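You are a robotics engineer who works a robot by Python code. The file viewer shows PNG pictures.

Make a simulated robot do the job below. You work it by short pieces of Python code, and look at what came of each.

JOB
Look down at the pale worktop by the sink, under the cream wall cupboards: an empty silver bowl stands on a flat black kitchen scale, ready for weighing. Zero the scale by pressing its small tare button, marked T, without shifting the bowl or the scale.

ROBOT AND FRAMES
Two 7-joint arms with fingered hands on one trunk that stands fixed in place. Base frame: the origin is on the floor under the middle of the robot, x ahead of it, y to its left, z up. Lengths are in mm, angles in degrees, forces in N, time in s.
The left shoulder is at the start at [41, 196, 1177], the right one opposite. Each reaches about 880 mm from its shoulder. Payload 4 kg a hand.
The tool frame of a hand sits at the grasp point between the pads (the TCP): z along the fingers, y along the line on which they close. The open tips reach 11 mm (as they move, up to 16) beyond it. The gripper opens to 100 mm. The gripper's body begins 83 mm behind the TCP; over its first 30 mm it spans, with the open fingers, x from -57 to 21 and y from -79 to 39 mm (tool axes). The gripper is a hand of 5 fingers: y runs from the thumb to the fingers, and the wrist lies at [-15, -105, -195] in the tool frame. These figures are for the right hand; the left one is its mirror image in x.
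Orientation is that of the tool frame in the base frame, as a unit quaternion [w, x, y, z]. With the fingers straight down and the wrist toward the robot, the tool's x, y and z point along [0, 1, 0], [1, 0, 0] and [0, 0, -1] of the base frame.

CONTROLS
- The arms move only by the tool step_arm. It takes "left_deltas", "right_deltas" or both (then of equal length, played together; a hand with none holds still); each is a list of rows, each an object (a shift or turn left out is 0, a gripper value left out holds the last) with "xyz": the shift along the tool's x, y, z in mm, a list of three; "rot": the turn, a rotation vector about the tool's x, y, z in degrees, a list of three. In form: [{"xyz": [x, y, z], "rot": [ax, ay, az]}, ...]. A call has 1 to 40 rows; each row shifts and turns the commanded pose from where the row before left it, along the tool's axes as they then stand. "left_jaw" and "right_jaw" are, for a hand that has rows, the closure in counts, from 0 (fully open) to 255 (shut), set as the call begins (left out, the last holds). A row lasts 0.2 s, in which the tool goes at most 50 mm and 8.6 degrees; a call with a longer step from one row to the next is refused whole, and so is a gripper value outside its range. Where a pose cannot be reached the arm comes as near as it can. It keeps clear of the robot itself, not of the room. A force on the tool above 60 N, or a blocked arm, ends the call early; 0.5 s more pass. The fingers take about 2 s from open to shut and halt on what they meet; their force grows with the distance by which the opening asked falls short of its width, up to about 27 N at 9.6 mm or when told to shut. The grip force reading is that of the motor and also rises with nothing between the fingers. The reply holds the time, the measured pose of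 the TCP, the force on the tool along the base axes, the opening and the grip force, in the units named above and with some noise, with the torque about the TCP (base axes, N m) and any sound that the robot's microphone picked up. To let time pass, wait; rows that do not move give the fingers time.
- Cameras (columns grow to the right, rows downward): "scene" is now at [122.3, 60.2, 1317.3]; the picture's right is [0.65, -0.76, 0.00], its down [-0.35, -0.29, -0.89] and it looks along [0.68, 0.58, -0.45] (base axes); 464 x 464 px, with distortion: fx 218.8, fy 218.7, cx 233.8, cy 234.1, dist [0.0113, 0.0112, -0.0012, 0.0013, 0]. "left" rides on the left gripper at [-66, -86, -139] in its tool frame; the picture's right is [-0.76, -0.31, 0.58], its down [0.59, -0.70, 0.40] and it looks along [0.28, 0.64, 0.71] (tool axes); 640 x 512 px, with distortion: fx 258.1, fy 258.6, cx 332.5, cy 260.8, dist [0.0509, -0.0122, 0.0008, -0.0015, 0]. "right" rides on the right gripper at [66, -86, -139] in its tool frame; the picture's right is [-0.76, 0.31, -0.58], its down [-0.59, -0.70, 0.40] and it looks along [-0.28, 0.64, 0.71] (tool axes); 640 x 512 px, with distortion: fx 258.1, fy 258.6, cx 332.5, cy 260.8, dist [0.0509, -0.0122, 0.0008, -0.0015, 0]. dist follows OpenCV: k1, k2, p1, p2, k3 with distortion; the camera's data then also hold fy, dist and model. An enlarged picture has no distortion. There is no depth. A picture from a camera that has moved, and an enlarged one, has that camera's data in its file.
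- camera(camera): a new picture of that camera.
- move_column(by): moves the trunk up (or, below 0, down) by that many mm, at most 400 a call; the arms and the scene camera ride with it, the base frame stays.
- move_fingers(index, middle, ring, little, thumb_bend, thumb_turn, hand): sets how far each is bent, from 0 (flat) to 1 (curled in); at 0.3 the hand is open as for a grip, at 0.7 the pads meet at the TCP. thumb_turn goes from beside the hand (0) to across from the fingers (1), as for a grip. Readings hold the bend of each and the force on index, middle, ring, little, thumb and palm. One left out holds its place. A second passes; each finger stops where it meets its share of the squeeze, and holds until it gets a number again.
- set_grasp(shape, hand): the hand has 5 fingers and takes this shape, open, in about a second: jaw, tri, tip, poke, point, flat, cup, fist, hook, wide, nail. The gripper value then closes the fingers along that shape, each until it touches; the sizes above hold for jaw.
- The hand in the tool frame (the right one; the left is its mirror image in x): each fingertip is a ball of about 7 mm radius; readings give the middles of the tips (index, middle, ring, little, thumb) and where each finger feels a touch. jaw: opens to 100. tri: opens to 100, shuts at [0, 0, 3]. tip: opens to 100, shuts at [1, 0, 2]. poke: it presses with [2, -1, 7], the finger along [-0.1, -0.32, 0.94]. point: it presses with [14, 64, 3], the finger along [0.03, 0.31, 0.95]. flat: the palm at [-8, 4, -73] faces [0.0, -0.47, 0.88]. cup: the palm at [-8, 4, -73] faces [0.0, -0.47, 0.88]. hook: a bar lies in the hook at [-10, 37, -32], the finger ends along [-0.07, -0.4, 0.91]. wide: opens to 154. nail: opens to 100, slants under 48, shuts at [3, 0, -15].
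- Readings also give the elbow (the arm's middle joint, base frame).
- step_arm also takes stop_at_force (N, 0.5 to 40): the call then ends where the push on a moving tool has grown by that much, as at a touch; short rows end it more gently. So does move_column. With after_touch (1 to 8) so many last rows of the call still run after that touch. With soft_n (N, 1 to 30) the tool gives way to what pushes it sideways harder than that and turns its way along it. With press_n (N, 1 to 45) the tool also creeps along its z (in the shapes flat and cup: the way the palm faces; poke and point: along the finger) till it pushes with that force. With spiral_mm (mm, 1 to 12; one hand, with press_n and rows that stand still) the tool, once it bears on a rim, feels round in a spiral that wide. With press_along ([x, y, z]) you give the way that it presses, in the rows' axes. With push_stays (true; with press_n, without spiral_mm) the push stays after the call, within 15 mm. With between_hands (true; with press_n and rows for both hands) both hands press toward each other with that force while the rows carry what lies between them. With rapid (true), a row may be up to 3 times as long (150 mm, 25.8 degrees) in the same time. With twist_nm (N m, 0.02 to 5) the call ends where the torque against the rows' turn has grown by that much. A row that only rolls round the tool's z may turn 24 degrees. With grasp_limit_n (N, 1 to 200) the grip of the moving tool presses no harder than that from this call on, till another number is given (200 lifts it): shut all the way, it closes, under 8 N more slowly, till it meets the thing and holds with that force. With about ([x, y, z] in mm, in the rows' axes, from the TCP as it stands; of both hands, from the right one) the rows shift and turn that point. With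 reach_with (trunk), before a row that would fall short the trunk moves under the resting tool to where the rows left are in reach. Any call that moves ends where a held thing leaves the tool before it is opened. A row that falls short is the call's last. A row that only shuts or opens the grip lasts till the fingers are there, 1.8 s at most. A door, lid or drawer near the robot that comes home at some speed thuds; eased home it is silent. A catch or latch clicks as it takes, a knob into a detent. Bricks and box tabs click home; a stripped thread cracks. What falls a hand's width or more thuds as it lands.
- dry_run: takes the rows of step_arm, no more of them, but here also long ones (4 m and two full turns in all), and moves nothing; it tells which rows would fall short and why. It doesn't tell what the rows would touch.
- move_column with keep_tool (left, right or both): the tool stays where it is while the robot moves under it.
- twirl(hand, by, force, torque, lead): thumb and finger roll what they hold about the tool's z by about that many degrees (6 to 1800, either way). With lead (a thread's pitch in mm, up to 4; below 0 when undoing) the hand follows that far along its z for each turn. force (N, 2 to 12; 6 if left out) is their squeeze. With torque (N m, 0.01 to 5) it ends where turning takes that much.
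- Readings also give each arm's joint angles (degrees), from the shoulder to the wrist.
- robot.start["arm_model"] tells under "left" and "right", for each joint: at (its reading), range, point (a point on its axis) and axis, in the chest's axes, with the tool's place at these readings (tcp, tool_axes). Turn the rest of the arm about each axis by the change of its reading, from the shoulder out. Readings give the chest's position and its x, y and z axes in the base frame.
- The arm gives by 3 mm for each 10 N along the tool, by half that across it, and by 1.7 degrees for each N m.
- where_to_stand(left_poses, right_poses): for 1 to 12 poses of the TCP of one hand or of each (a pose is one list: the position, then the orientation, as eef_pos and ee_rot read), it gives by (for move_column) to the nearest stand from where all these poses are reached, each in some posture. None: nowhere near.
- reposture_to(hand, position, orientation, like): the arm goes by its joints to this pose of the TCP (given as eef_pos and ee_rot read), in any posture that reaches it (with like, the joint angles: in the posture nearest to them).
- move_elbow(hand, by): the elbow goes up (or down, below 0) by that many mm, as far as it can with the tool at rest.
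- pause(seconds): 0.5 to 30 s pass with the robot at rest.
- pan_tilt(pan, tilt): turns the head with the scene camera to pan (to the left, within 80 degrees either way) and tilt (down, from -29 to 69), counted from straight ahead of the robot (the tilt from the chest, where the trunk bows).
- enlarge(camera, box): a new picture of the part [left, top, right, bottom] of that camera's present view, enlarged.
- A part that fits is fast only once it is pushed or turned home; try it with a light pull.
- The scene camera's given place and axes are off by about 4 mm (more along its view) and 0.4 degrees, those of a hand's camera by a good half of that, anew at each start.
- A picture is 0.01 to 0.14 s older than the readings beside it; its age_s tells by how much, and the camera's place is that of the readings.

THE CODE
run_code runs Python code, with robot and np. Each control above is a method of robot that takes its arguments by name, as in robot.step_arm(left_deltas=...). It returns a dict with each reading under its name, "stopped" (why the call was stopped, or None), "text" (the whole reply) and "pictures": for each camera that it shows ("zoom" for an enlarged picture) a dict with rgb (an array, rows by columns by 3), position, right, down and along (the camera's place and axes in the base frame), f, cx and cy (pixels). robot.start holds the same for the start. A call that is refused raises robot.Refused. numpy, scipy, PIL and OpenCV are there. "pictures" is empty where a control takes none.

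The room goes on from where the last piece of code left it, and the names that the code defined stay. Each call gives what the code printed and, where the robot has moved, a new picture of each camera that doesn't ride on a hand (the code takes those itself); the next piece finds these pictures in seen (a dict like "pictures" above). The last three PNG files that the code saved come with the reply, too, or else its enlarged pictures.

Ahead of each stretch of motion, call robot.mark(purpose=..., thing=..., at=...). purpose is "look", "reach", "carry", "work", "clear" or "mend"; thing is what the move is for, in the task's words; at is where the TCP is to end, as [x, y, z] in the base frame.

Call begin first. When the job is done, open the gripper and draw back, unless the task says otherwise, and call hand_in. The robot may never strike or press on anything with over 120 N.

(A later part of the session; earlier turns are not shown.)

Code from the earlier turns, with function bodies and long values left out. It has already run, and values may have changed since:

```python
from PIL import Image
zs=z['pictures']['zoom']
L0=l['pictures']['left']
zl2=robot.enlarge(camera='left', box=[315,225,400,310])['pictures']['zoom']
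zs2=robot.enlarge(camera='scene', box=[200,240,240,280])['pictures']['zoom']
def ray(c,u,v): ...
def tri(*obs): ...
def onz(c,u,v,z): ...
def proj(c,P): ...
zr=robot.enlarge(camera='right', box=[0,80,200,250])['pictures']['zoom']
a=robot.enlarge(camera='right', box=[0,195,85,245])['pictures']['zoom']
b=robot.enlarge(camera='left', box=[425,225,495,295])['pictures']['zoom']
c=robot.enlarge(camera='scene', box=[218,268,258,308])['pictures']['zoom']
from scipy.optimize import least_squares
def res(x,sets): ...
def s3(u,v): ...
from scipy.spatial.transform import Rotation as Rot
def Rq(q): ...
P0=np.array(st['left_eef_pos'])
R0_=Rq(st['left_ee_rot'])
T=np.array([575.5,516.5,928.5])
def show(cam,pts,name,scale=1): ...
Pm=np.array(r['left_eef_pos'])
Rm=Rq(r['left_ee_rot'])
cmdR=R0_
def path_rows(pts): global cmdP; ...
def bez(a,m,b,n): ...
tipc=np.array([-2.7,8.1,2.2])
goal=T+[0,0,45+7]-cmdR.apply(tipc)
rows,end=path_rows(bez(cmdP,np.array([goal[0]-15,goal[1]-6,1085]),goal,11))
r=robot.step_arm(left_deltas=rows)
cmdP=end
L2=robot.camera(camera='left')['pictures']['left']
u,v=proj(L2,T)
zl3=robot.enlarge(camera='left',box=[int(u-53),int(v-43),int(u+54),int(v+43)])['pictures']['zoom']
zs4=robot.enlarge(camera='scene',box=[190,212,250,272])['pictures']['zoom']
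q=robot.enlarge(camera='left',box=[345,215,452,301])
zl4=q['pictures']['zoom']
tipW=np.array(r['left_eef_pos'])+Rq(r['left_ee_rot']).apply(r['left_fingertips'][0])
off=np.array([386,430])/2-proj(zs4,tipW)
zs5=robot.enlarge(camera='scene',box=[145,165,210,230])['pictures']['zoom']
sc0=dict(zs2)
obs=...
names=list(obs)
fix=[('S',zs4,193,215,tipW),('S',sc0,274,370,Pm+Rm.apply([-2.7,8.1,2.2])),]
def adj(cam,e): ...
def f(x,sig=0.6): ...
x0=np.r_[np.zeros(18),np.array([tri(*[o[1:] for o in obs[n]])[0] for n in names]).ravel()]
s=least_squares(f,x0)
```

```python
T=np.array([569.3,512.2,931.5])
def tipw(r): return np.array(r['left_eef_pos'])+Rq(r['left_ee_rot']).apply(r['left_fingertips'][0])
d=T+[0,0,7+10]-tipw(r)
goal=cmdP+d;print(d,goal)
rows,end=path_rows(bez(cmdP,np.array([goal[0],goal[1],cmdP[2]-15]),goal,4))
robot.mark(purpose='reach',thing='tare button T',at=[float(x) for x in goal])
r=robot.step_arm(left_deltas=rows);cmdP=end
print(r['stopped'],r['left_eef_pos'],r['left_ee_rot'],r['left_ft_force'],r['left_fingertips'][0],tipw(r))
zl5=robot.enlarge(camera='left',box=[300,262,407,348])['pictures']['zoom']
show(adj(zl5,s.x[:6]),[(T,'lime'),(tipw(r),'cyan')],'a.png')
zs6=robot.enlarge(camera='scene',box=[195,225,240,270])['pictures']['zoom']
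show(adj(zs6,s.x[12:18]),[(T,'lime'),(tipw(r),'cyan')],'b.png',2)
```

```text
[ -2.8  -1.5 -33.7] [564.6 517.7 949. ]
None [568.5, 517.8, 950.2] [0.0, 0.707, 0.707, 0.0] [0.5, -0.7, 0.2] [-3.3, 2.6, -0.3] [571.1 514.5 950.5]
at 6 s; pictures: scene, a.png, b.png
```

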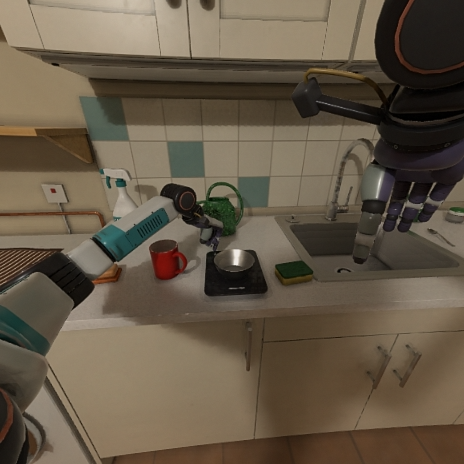

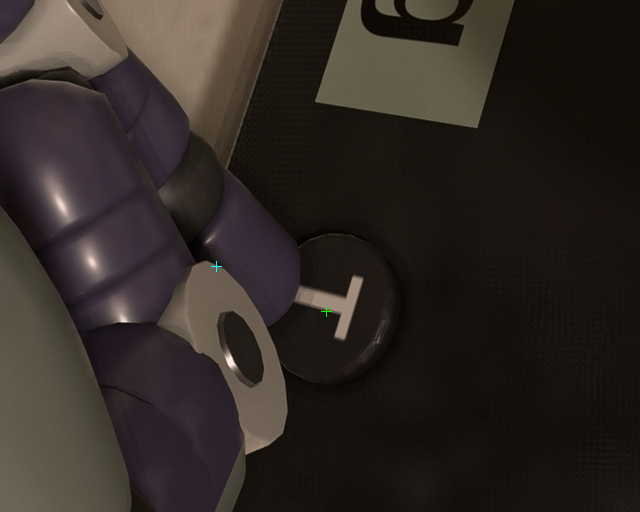

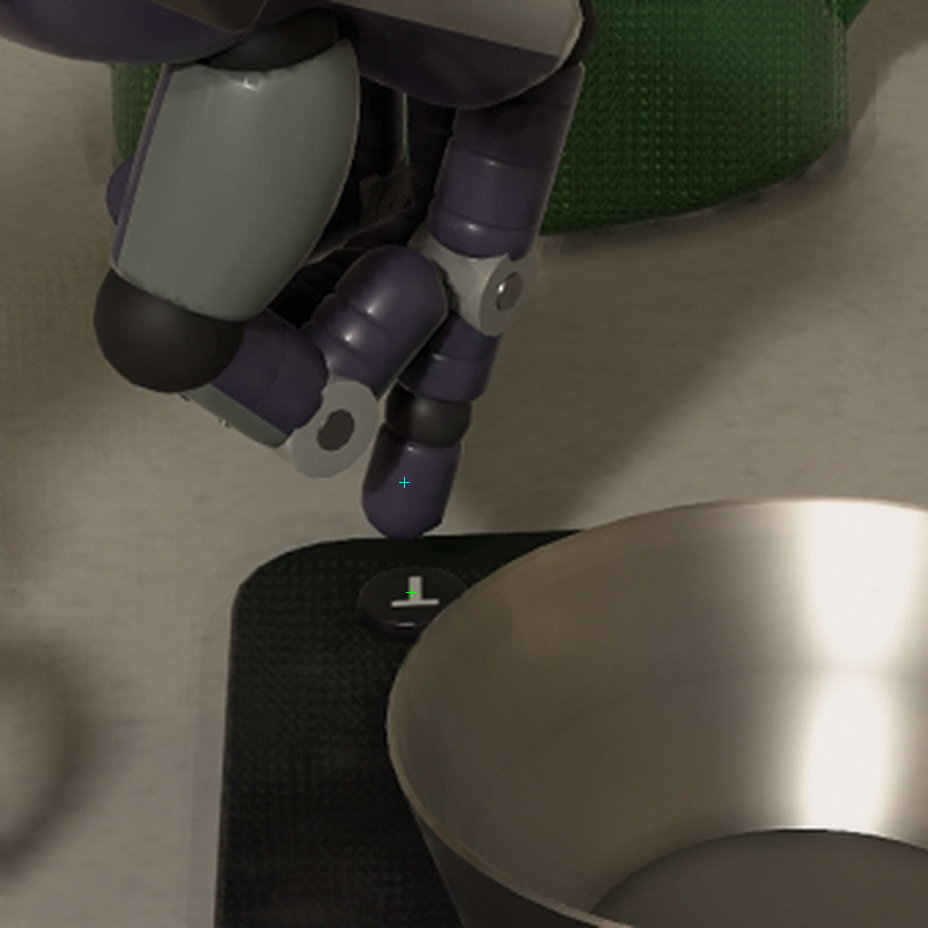

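```python
before_scene=robot.enlarge(camera='scene', box=[195,230,280,315])['pictures']['zoom']
before_right=robot.enlarge(camera='right', box=[0,80,200,250])['pictures']['zoom']
down=[[-0.4,-0.4,-3],[-0.4,-0.4,-3],[-0.2,-0.2,-2]]+[[0,0,-1]]*12
up=[[0,0,3],[0,0,8],[0,0,10],[0,0,6]]
rows=[{'xyz':[float(x) for x in cmdR.inv().apply(v)]} for v in down+up]
robot.mark(purpose='work',thing='tare button T',at=[567.5,516.8,937])
r=robot.step_arm(left_deltas=rows,stop_at_force=4,after_touch=4)
print(r['text'])
zl6=robot.enlarge(camera='left',box=[310,190,470,345])['pictures']['zoom']
Image.fromarray(zl6['rgb']).save('a.png')
```

```text
time_s: 10.5
left_eef_pos: [559.7, 516.9, 964.7]
left_ee_rot: [0.0, 0.706, 0.708, 0.0]
left_ft_force: [-0.5, -0.4, -0.5]
left_moment: [0.0, 0.01, -0.02]
left_grip_width: 0.3
left_grasp_force: 0.0
left_shape: poke
left_bend: [0.72, 0.91, 0.94, 0.96, 1.0, 1.0]
left_finger forces: [0.0, 0.0, 0.0, 0.0, 0.0, 0.0]
left_fingertips: [[-3.3, 2.6, -0.3], [8.5, -10.7, -31.4], [23.7, -17.1, -40.9], [34.1, -15.0, -49.3], [-6.6, -3.5, -39.0]]
left_joint angles: [38.7, 64.4, -13.4, 83.6, 65.1, -72.7, 0.0]
left_elbow: [151.0, 502.1, 1064.4]
right_eef_pos: [440.5, 91.3, 1185.6]
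right_ee_rot: [0.0, 0.706, 0.708, 0.0]
right_ft_force: [0.0, -0.7, -0.7]
right_moment: [-0.02, 0.0, 0.03]
right_grip_width: 99.9
right_grasp_force: 0.1
right_shape: jaw
right_bend: [0.3, 0.3, 0.3, 0.3, 0.3, 0.98]
right_finger forces: [0.1, 0.0, 0.0, 0.1, 0.1, 0.0]
right_fingertips: [[5.2, 54.9, 0.0], [-10.5, 57.3, 4.0], [-27.9, 56.5, 0.9], [-43.2, 52.0, -20.6], [-0.6, -57.6, 2.8]]
right_joint angles: [115.0, 11.2, -75.1, 105.2, -102.8, 105.0, -89.8]
right_elbow: [358.1, -230.1, 1303.7]
left joints allow a turn about the tool's z of: [70.0, -90.0]
a touch in row 13; it went on from row 16
trunk travel left (down, up): [-373.0, 374.0]
chest position: [22.4, 0.8, 1176.4]
chest axes: [[0.9974, 0.0025, -0.0723], [-0.0025, 1.0, -0.0003], [0.0723, 0.0005, 0.9974]]
head pan, tilt: [40.4, 26.9]
heard: click
at 10 s; pictures: scene, a.png
```

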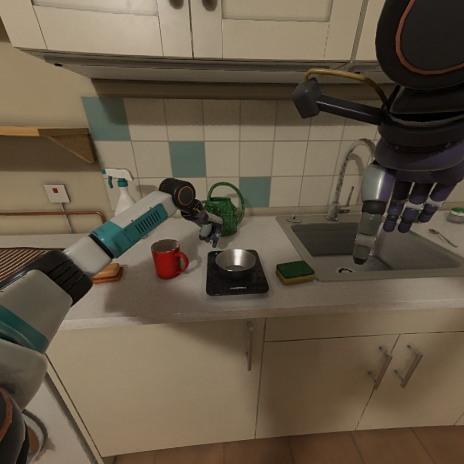

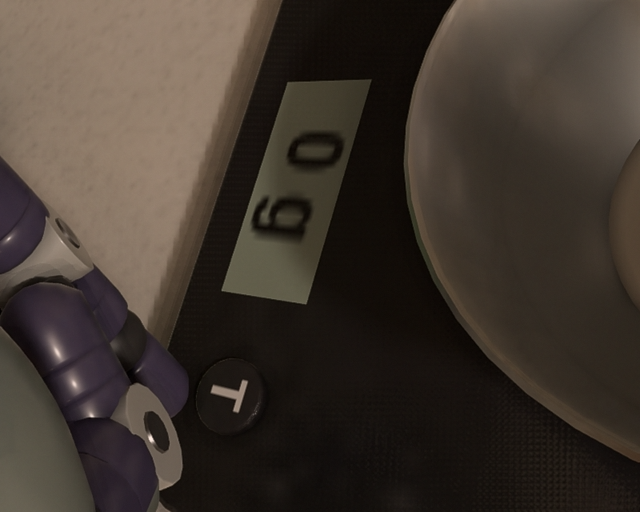

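```python
cmdP=np.array(r['left_eef_pos'])
goal=np.array([425.,455.,1120.])
rows,end=path_rows(bez(cmdP,np.array([550,512,1085.]),goal,9))
robot.mark(purpose='clear',thing='tare button T',at=[float(x) for x in goal])
r=robot.step_arm(left_deltas=rows);cmdP=end
print(r['stopped'],r['left_eef_pos'],r['left_ft_force'],[l for l in r['text'].split('\n') if 'heard' in l])
r=robot.set_grasp(shape='jaw',hand='left')
print(r['stopped'],r['left_grip_width'],r['left_shape'],r['left_eef_pos'])
Lf=robot.camera(camera='left')['pictures']['left']
u,v=proj(Lf,[545,420,930])
zf=robot.enlarge(camera='left',box=[int(u-105),int(v-84),int(u+105),int(v+84)])['pictures']['zoom']
Image.fromarray(zf['rgb']).save('a.png')
af=robot.enlarge(camera='scene', box=[195,230,280,315])['pictures']['zoom']
ar=robot.enlarge(camera='right', box=[0,80,200,250])['pictures']['zoom']
Image.fromarray(np.hstack([zs['rgb'],af['rgb']])).save('b.png')
Image.fromarray(np.hstack([zr['rgb'],ar['rgb']])).save('c.png')
```

```text
None [427.3, 454.5, 1117.4] [0.7, 0.1, 0.0] []
None 98.3 jaw [427.4, 454.6, 1117.4]
at 14 s; pictures: scene, a.png, b.png, c.png
```

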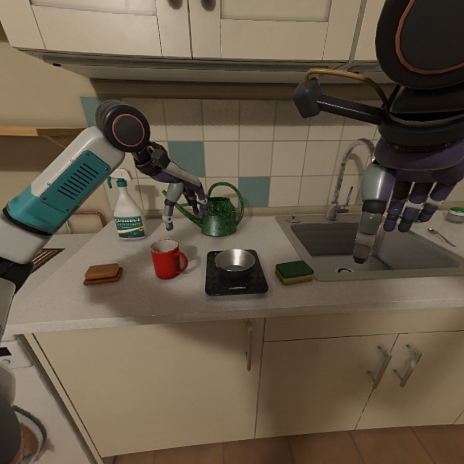

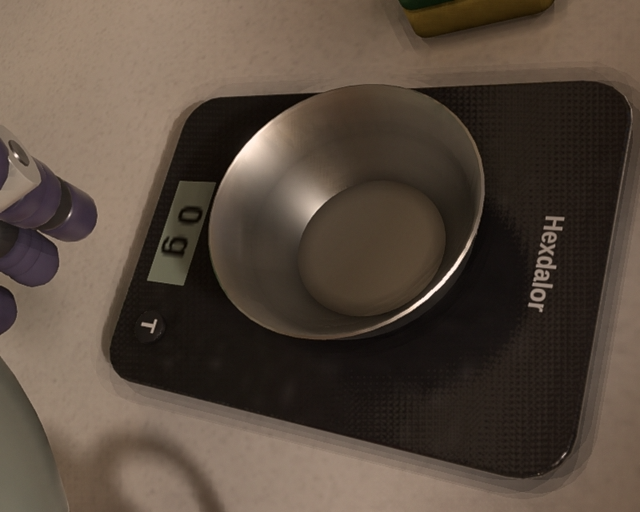

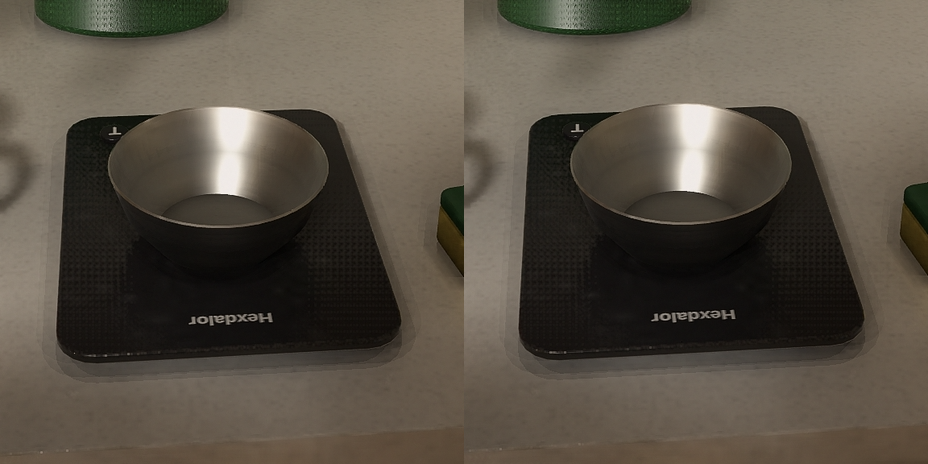

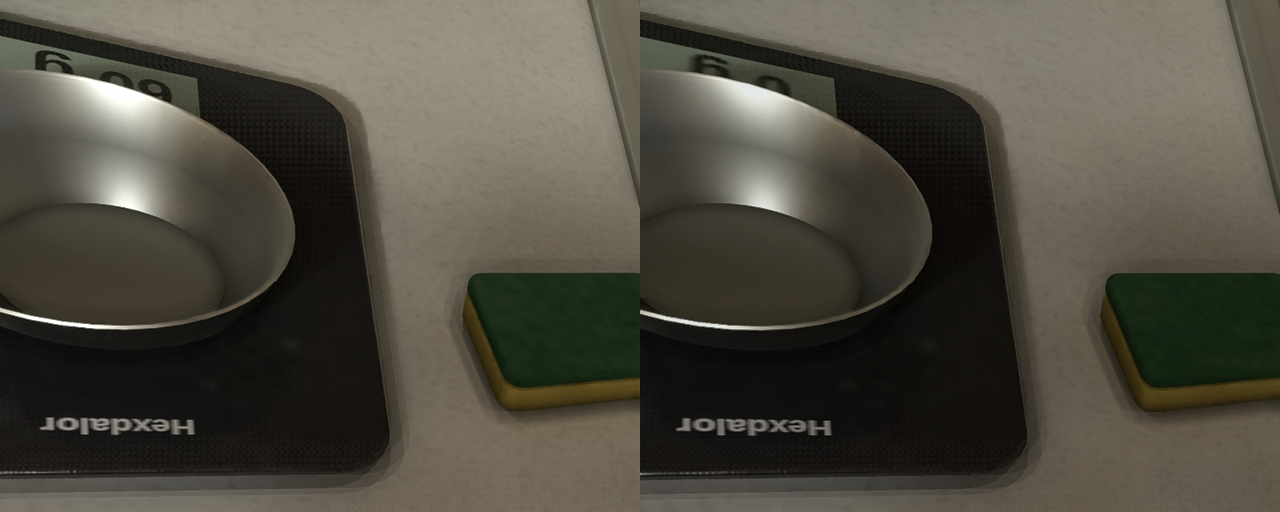

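Request:
hand_in()

```text
Handed in.
```

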